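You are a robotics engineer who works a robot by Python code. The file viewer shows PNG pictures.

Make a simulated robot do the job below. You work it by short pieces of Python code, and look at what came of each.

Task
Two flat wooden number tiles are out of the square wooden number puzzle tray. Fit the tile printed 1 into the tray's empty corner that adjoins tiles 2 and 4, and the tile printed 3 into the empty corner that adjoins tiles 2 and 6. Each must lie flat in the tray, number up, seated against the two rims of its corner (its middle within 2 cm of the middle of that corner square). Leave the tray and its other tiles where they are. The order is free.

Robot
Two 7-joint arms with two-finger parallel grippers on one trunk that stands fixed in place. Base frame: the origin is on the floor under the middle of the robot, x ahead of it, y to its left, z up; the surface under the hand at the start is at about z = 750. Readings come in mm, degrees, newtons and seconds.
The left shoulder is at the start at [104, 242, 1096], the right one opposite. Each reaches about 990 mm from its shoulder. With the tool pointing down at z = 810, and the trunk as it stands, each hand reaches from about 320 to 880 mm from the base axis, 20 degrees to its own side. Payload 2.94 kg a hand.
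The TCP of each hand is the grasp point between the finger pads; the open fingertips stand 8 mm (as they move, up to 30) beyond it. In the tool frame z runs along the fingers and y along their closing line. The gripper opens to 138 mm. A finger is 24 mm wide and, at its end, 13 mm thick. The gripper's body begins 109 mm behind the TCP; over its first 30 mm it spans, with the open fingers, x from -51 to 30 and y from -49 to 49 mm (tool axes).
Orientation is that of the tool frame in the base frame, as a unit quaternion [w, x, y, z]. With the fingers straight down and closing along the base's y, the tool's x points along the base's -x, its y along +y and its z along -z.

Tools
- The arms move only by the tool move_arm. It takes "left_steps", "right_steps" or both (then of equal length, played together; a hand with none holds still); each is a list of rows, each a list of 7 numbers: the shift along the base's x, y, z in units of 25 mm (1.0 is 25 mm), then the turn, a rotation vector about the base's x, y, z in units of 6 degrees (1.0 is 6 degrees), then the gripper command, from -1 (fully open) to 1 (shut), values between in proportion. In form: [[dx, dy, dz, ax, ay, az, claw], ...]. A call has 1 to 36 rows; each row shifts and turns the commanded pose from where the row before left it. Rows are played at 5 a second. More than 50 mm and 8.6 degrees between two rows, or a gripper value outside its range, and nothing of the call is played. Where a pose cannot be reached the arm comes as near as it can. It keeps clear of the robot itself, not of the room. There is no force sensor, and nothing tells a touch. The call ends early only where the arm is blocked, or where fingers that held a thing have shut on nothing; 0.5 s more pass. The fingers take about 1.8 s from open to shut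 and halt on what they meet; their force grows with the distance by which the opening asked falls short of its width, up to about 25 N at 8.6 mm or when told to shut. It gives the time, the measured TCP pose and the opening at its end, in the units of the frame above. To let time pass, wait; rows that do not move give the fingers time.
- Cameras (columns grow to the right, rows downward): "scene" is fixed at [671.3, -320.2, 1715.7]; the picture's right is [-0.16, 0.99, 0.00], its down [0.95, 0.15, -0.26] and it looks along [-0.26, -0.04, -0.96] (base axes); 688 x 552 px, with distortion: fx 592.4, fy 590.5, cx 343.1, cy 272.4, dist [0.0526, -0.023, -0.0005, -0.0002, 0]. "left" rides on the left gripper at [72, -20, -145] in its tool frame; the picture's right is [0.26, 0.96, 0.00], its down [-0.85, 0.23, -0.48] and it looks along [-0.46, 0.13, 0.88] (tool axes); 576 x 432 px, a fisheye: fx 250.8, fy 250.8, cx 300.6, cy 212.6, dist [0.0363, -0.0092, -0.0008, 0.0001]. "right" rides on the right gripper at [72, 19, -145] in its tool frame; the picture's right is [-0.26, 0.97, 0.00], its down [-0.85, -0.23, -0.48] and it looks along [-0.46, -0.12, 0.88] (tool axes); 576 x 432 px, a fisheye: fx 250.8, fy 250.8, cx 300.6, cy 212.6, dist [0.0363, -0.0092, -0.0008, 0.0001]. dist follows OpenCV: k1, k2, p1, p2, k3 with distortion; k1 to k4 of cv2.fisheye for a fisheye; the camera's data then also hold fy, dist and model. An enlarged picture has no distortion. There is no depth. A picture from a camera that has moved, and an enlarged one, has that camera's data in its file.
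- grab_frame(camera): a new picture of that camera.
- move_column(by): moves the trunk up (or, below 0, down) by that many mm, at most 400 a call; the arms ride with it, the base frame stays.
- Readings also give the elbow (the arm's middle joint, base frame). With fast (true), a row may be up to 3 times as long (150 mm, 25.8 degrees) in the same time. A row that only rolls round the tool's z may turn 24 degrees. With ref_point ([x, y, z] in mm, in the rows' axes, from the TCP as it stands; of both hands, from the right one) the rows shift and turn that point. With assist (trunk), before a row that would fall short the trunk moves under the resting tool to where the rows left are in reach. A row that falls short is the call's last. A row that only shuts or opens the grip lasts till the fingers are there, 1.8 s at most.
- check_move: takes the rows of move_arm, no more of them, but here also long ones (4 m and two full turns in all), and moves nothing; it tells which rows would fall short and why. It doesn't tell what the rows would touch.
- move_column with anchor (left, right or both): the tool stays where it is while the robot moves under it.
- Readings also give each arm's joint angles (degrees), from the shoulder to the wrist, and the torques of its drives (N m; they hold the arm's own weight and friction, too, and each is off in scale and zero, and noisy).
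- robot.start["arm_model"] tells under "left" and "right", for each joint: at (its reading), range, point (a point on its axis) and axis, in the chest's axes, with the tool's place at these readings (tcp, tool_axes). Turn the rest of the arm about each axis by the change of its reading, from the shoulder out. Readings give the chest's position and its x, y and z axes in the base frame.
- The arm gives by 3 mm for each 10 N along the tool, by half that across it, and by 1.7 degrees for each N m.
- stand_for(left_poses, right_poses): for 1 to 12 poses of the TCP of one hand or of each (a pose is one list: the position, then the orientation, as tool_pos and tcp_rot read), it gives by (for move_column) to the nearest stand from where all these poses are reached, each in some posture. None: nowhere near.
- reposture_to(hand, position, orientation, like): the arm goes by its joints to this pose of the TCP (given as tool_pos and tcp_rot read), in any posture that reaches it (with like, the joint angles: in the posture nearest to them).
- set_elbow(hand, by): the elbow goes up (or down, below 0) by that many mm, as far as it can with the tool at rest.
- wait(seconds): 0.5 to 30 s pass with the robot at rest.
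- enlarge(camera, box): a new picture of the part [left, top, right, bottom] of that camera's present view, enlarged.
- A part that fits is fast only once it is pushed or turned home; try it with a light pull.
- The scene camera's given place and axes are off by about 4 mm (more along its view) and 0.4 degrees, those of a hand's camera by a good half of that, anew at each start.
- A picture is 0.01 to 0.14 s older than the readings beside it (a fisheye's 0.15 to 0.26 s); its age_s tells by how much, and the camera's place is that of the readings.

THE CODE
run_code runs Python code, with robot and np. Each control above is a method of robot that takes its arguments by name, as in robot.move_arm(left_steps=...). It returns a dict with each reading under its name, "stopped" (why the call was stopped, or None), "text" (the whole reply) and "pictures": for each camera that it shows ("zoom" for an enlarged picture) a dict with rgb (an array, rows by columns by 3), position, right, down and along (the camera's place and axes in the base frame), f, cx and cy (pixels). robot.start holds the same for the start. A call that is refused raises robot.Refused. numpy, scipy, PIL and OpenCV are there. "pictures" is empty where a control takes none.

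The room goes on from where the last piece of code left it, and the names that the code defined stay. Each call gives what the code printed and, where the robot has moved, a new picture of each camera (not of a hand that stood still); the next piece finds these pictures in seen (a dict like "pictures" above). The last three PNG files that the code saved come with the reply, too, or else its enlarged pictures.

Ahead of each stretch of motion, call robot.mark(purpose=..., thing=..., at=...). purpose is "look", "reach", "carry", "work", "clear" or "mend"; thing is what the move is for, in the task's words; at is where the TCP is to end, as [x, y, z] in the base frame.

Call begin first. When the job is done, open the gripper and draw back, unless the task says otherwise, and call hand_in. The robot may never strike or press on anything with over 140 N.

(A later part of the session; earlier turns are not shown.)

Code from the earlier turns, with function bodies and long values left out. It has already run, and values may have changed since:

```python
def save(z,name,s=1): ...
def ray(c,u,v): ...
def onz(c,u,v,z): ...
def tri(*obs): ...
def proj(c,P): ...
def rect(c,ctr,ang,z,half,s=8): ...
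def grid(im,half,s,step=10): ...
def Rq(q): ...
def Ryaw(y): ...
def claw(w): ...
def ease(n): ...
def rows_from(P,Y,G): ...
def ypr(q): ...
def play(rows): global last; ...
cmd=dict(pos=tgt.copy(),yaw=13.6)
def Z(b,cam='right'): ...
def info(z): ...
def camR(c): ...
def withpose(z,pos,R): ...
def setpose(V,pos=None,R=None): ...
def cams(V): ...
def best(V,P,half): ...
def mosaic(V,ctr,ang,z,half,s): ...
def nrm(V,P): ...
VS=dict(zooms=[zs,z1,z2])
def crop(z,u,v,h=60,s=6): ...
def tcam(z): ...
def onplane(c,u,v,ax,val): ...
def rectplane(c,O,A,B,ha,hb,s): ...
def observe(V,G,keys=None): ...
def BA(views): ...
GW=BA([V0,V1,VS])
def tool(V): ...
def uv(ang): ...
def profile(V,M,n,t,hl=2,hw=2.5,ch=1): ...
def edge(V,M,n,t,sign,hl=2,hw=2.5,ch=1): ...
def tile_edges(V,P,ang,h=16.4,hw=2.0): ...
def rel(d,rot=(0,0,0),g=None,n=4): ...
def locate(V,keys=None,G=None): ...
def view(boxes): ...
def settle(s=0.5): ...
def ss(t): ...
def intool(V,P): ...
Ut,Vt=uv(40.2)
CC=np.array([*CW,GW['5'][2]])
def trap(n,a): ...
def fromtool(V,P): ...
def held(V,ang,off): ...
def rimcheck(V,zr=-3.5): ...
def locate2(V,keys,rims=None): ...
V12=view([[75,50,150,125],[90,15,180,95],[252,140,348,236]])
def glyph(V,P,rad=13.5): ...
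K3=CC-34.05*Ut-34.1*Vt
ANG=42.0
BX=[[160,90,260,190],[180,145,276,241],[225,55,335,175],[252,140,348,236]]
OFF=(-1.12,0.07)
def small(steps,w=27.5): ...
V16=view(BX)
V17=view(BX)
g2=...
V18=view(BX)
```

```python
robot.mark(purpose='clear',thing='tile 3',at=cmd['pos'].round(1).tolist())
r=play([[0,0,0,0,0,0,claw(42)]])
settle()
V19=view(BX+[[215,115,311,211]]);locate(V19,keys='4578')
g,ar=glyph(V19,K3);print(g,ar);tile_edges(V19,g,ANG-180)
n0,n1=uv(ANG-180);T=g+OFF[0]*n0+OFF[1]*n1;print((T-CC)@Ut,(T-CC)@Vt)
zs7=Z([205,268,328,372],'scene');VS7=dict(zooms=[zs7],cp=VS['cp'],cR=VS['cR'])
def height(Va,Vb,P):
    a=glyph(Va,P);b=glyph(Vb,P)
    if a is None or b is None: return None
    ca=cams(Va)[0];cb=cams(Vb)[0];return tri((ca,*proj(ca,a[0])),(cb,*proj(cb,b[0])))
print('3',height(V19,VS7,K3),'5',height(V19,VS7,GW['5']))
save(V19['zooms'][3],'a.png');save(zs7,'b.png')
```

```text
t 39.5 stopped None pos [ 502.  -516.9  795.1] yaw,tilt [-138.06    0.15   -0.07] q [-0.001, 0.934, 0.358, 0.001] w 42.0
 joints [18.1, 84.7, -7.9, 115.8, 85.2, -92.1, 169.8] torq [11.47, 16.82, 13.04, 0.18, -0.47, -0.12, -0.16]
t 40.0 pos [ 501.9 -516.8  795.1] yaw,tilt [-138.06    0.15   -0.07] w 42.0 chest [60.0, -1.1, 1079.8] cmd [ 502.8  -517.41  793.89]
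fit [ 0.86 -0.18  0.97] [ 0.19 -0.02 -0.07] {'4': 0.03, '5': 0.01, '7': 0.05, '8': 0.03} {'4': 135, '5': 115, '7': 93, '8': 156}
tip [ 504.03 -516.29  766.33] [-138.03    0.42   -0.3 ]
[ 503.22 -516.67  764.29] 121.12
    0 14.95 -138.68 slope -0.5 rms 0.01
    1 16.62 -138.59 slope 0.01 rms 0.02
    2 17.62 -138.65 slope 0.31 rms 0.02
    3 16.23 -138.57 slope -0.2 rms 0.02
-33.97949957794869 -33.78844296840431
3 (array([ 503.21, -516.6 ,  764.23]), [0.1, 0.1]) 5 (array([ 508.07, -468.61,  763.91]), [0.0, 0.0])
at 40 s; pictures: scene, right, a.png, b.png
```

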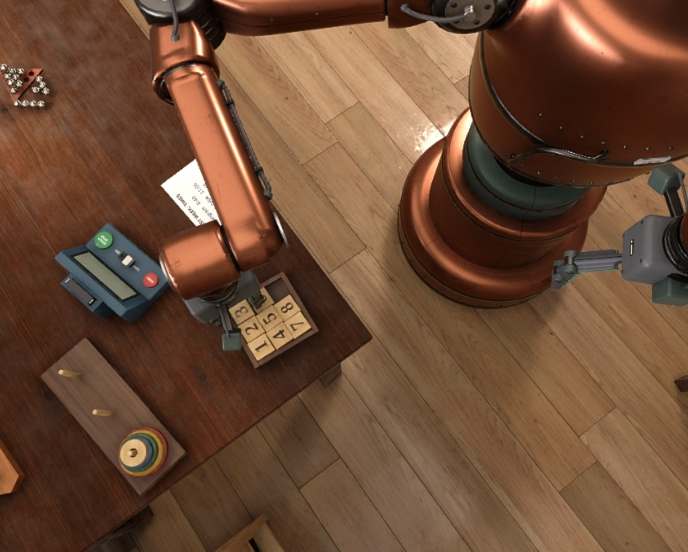

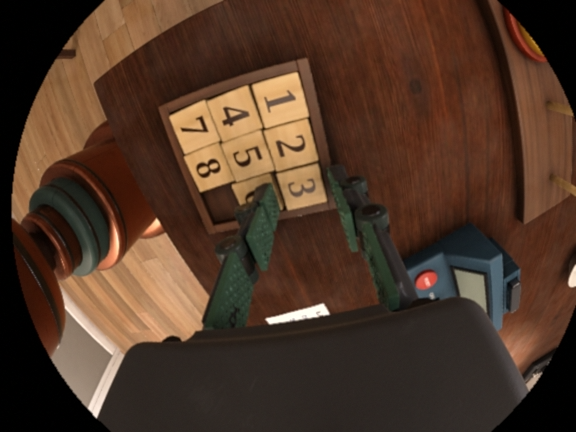

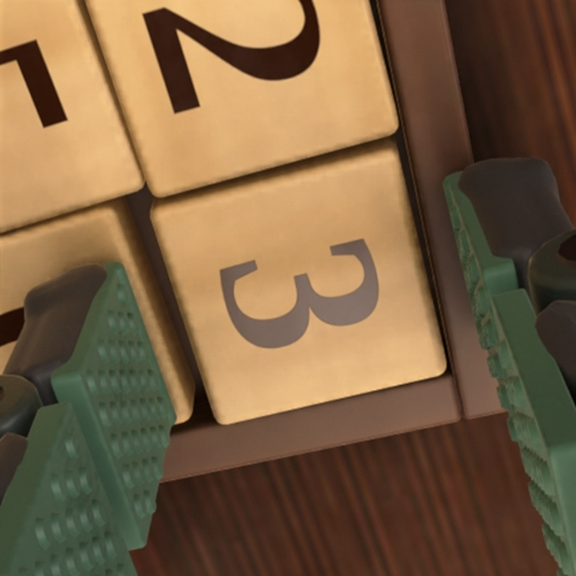

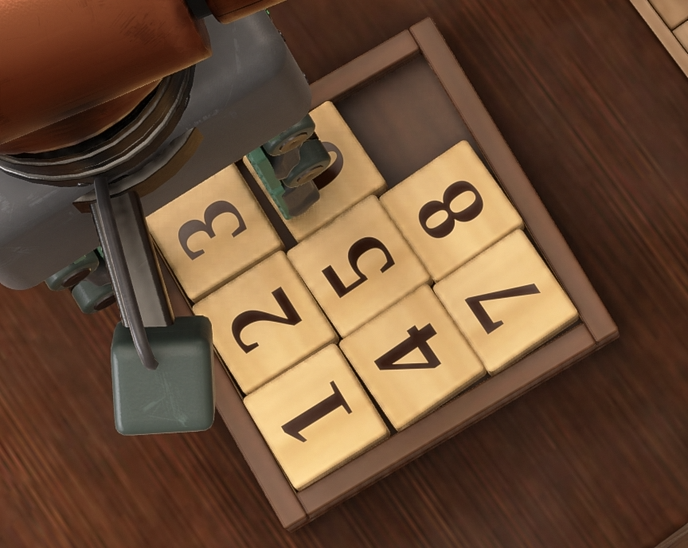

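```python
d=np.array([0,-25,130.]);n=8;e=ease(n);i=np.arange(n+1)
robot.mark(purpose='clear',thing='tile 3',at=(cmd['pos']+d).round(1).tolist())
P=np.c_[0*e,ss((i-2)/6)*d[1],e*d[2]]
r=play(rows_from(P,0*e,[claw(42+96*np.clip(k/6,0,1)) for k in range(n)]));cmd['pos']+=d
settle()
zs8=Z([212,268,328,372],'scene');VS8=dict(zooms=[zs8],cp=VS['cp'],cR=VS['cR'])
V20=view([[180,80,300,200]]);GW['3']=g.copy();locate(V20,keys='4578')
for k in '12345678':
    h=height(V20,VS8,GW[k]);a=glyph(VS8,GW[k])[0]
    print(k,h,'moved from start',None if k in '13' else round(float(np.linalg.norm(a-glyph(VS,GW[k])[0])),2),'uv',round((a-CC)@Ut,1),round((a-CC)@Vt,1))
print('1 height, wide baseline',height(V12,VS8,GW['1']))
rimcheck(VS8)
save(V20['zooms'][0],'a.png');save(zs8,'b.png')
```

```text
t 41.9 stopped None pos [ 501.4 -541.4  924.5] yaw,tilt [-138.27   -0.15    0.07] q [0.001, 0.934, 0.356, -0.001] w 138.3
 joints [24.5, 96.7, -2.4, 110.9, 100.4, -98.4, 166.2] torq [12.83, 17.2, 13.1, -2.73, -0.62, -0.26, -0.12]
t 42.4 pos [ 501.3 -541.6  924.4] yaw,tilt [-138.27   -0.15    0.07] w 138.3 chest [59.7, 0.3, 1079.6] cmd [ 502.8  -542.41  923.89]
fit [ 1.04 -0.25  1.96] [ 0.22 -0.03 -0.02] {'4': 0.03, '5': 0.05, '7': 0.05, '8': 0.05} {'4': 136, '5': 116, '7': 92, '8': 152}
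tip [ 503.65 -541.84  895.9 ] [-138.22    0.1    -0.06]
1 (array([ 555.6 , -472.33,  763.91]), [0.0, 0.0]) moved from start None uv 33.6 -33.6
2 (array([ 529.  , -493.6 ,  763.25]), [0.0, 0.0]) moved from start 0.33 uv -0.3 -32.7
3 (array([ 502.94, -516.81,  762.92]), [0.1, 0.1]) moved from start None uv -35.0 -33.6
4 (array([ 532.09, -447.12,  764.14]), [0.0, 0.0]) moved from start 0.18 uv 31.9 0.7
5 (array([ 508.12, -468.58,  763.97]), [0.0, 0.0]) moved from start 0.16 uv -0.2 -0.2
6 (array([ 480.59, -487.19,  763.76]), [0.0, 0.0]) moved from start 3.2 uv -33.2 3.4
7 (array([ 513.68, -423.82,  764.3 ]), [0.0, 0.0]) moved from start 0.1 uv 32.8 30.4
8 (array([ 486.63, -443.09,  764.16]), [0.0, 0.0]) moved from start 0.07 uv -0.2 33.1
1 height, wide baseline (array([ 555.64, -472.23,  764.48]), [0.0, 0.0])
rim 0 0.17 outer [58.26 58.26 58.26 58.26 58.26 58.26]
rim 1 -0.05 outer [58.74 58.74 58.7  58.74 58.66 58.54]
rim 2 -0.29 outer [58.94 58.98 58.98 58.98 58.94 58.9 ]
rim 3 -0.07 outer [58.98 58.98 58.98 58.98 59.02 59.02]
at 42 s; pictures: scene, right, a.png, b.png
```

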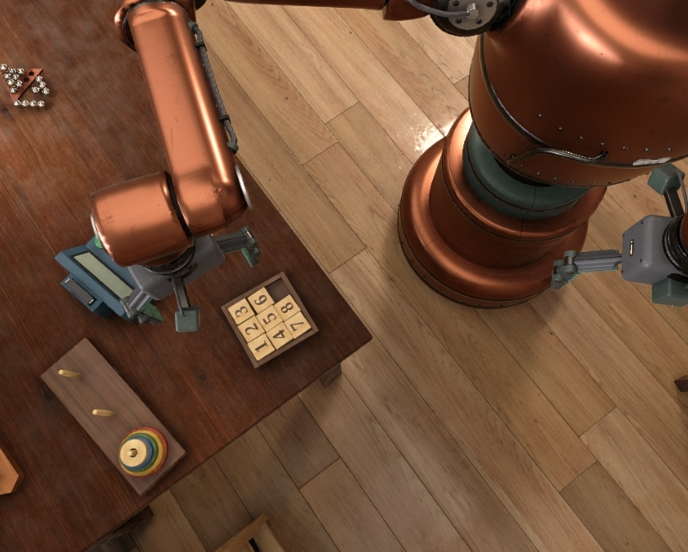

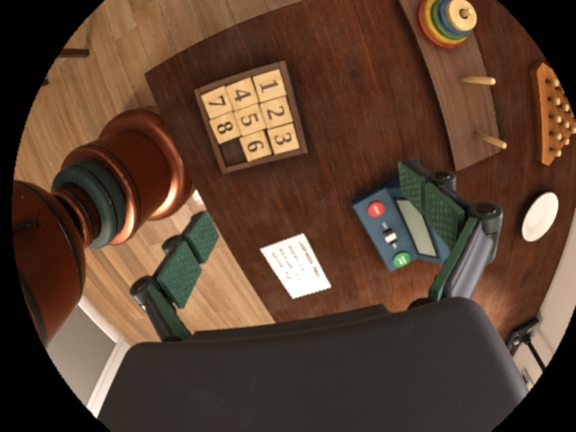

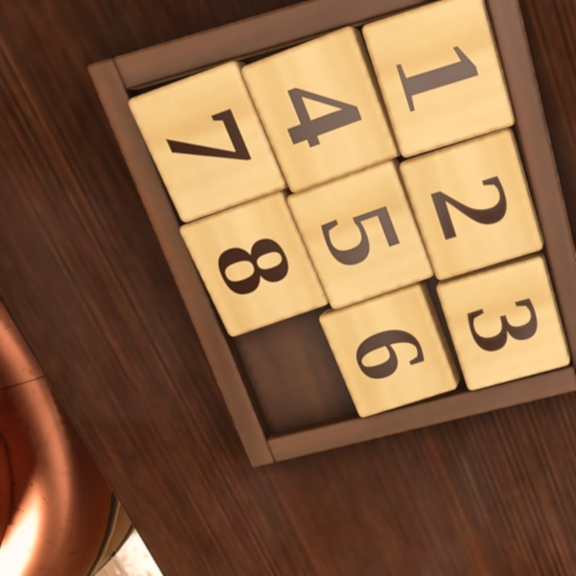

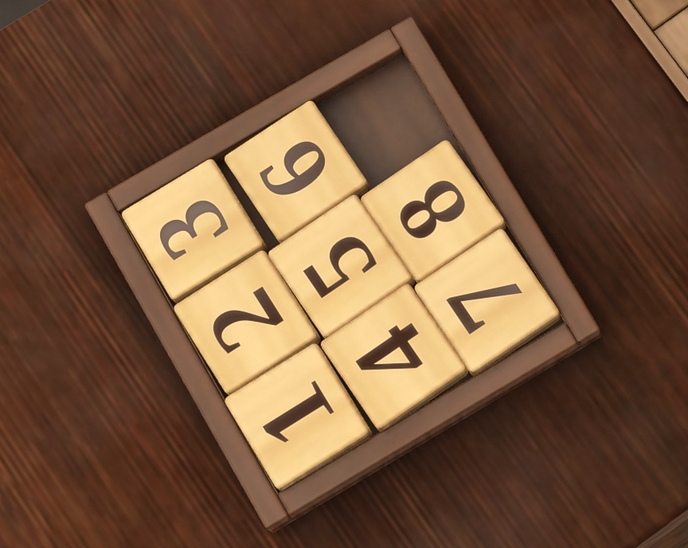

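Request:
hand_in()

```text
Handed in.
```

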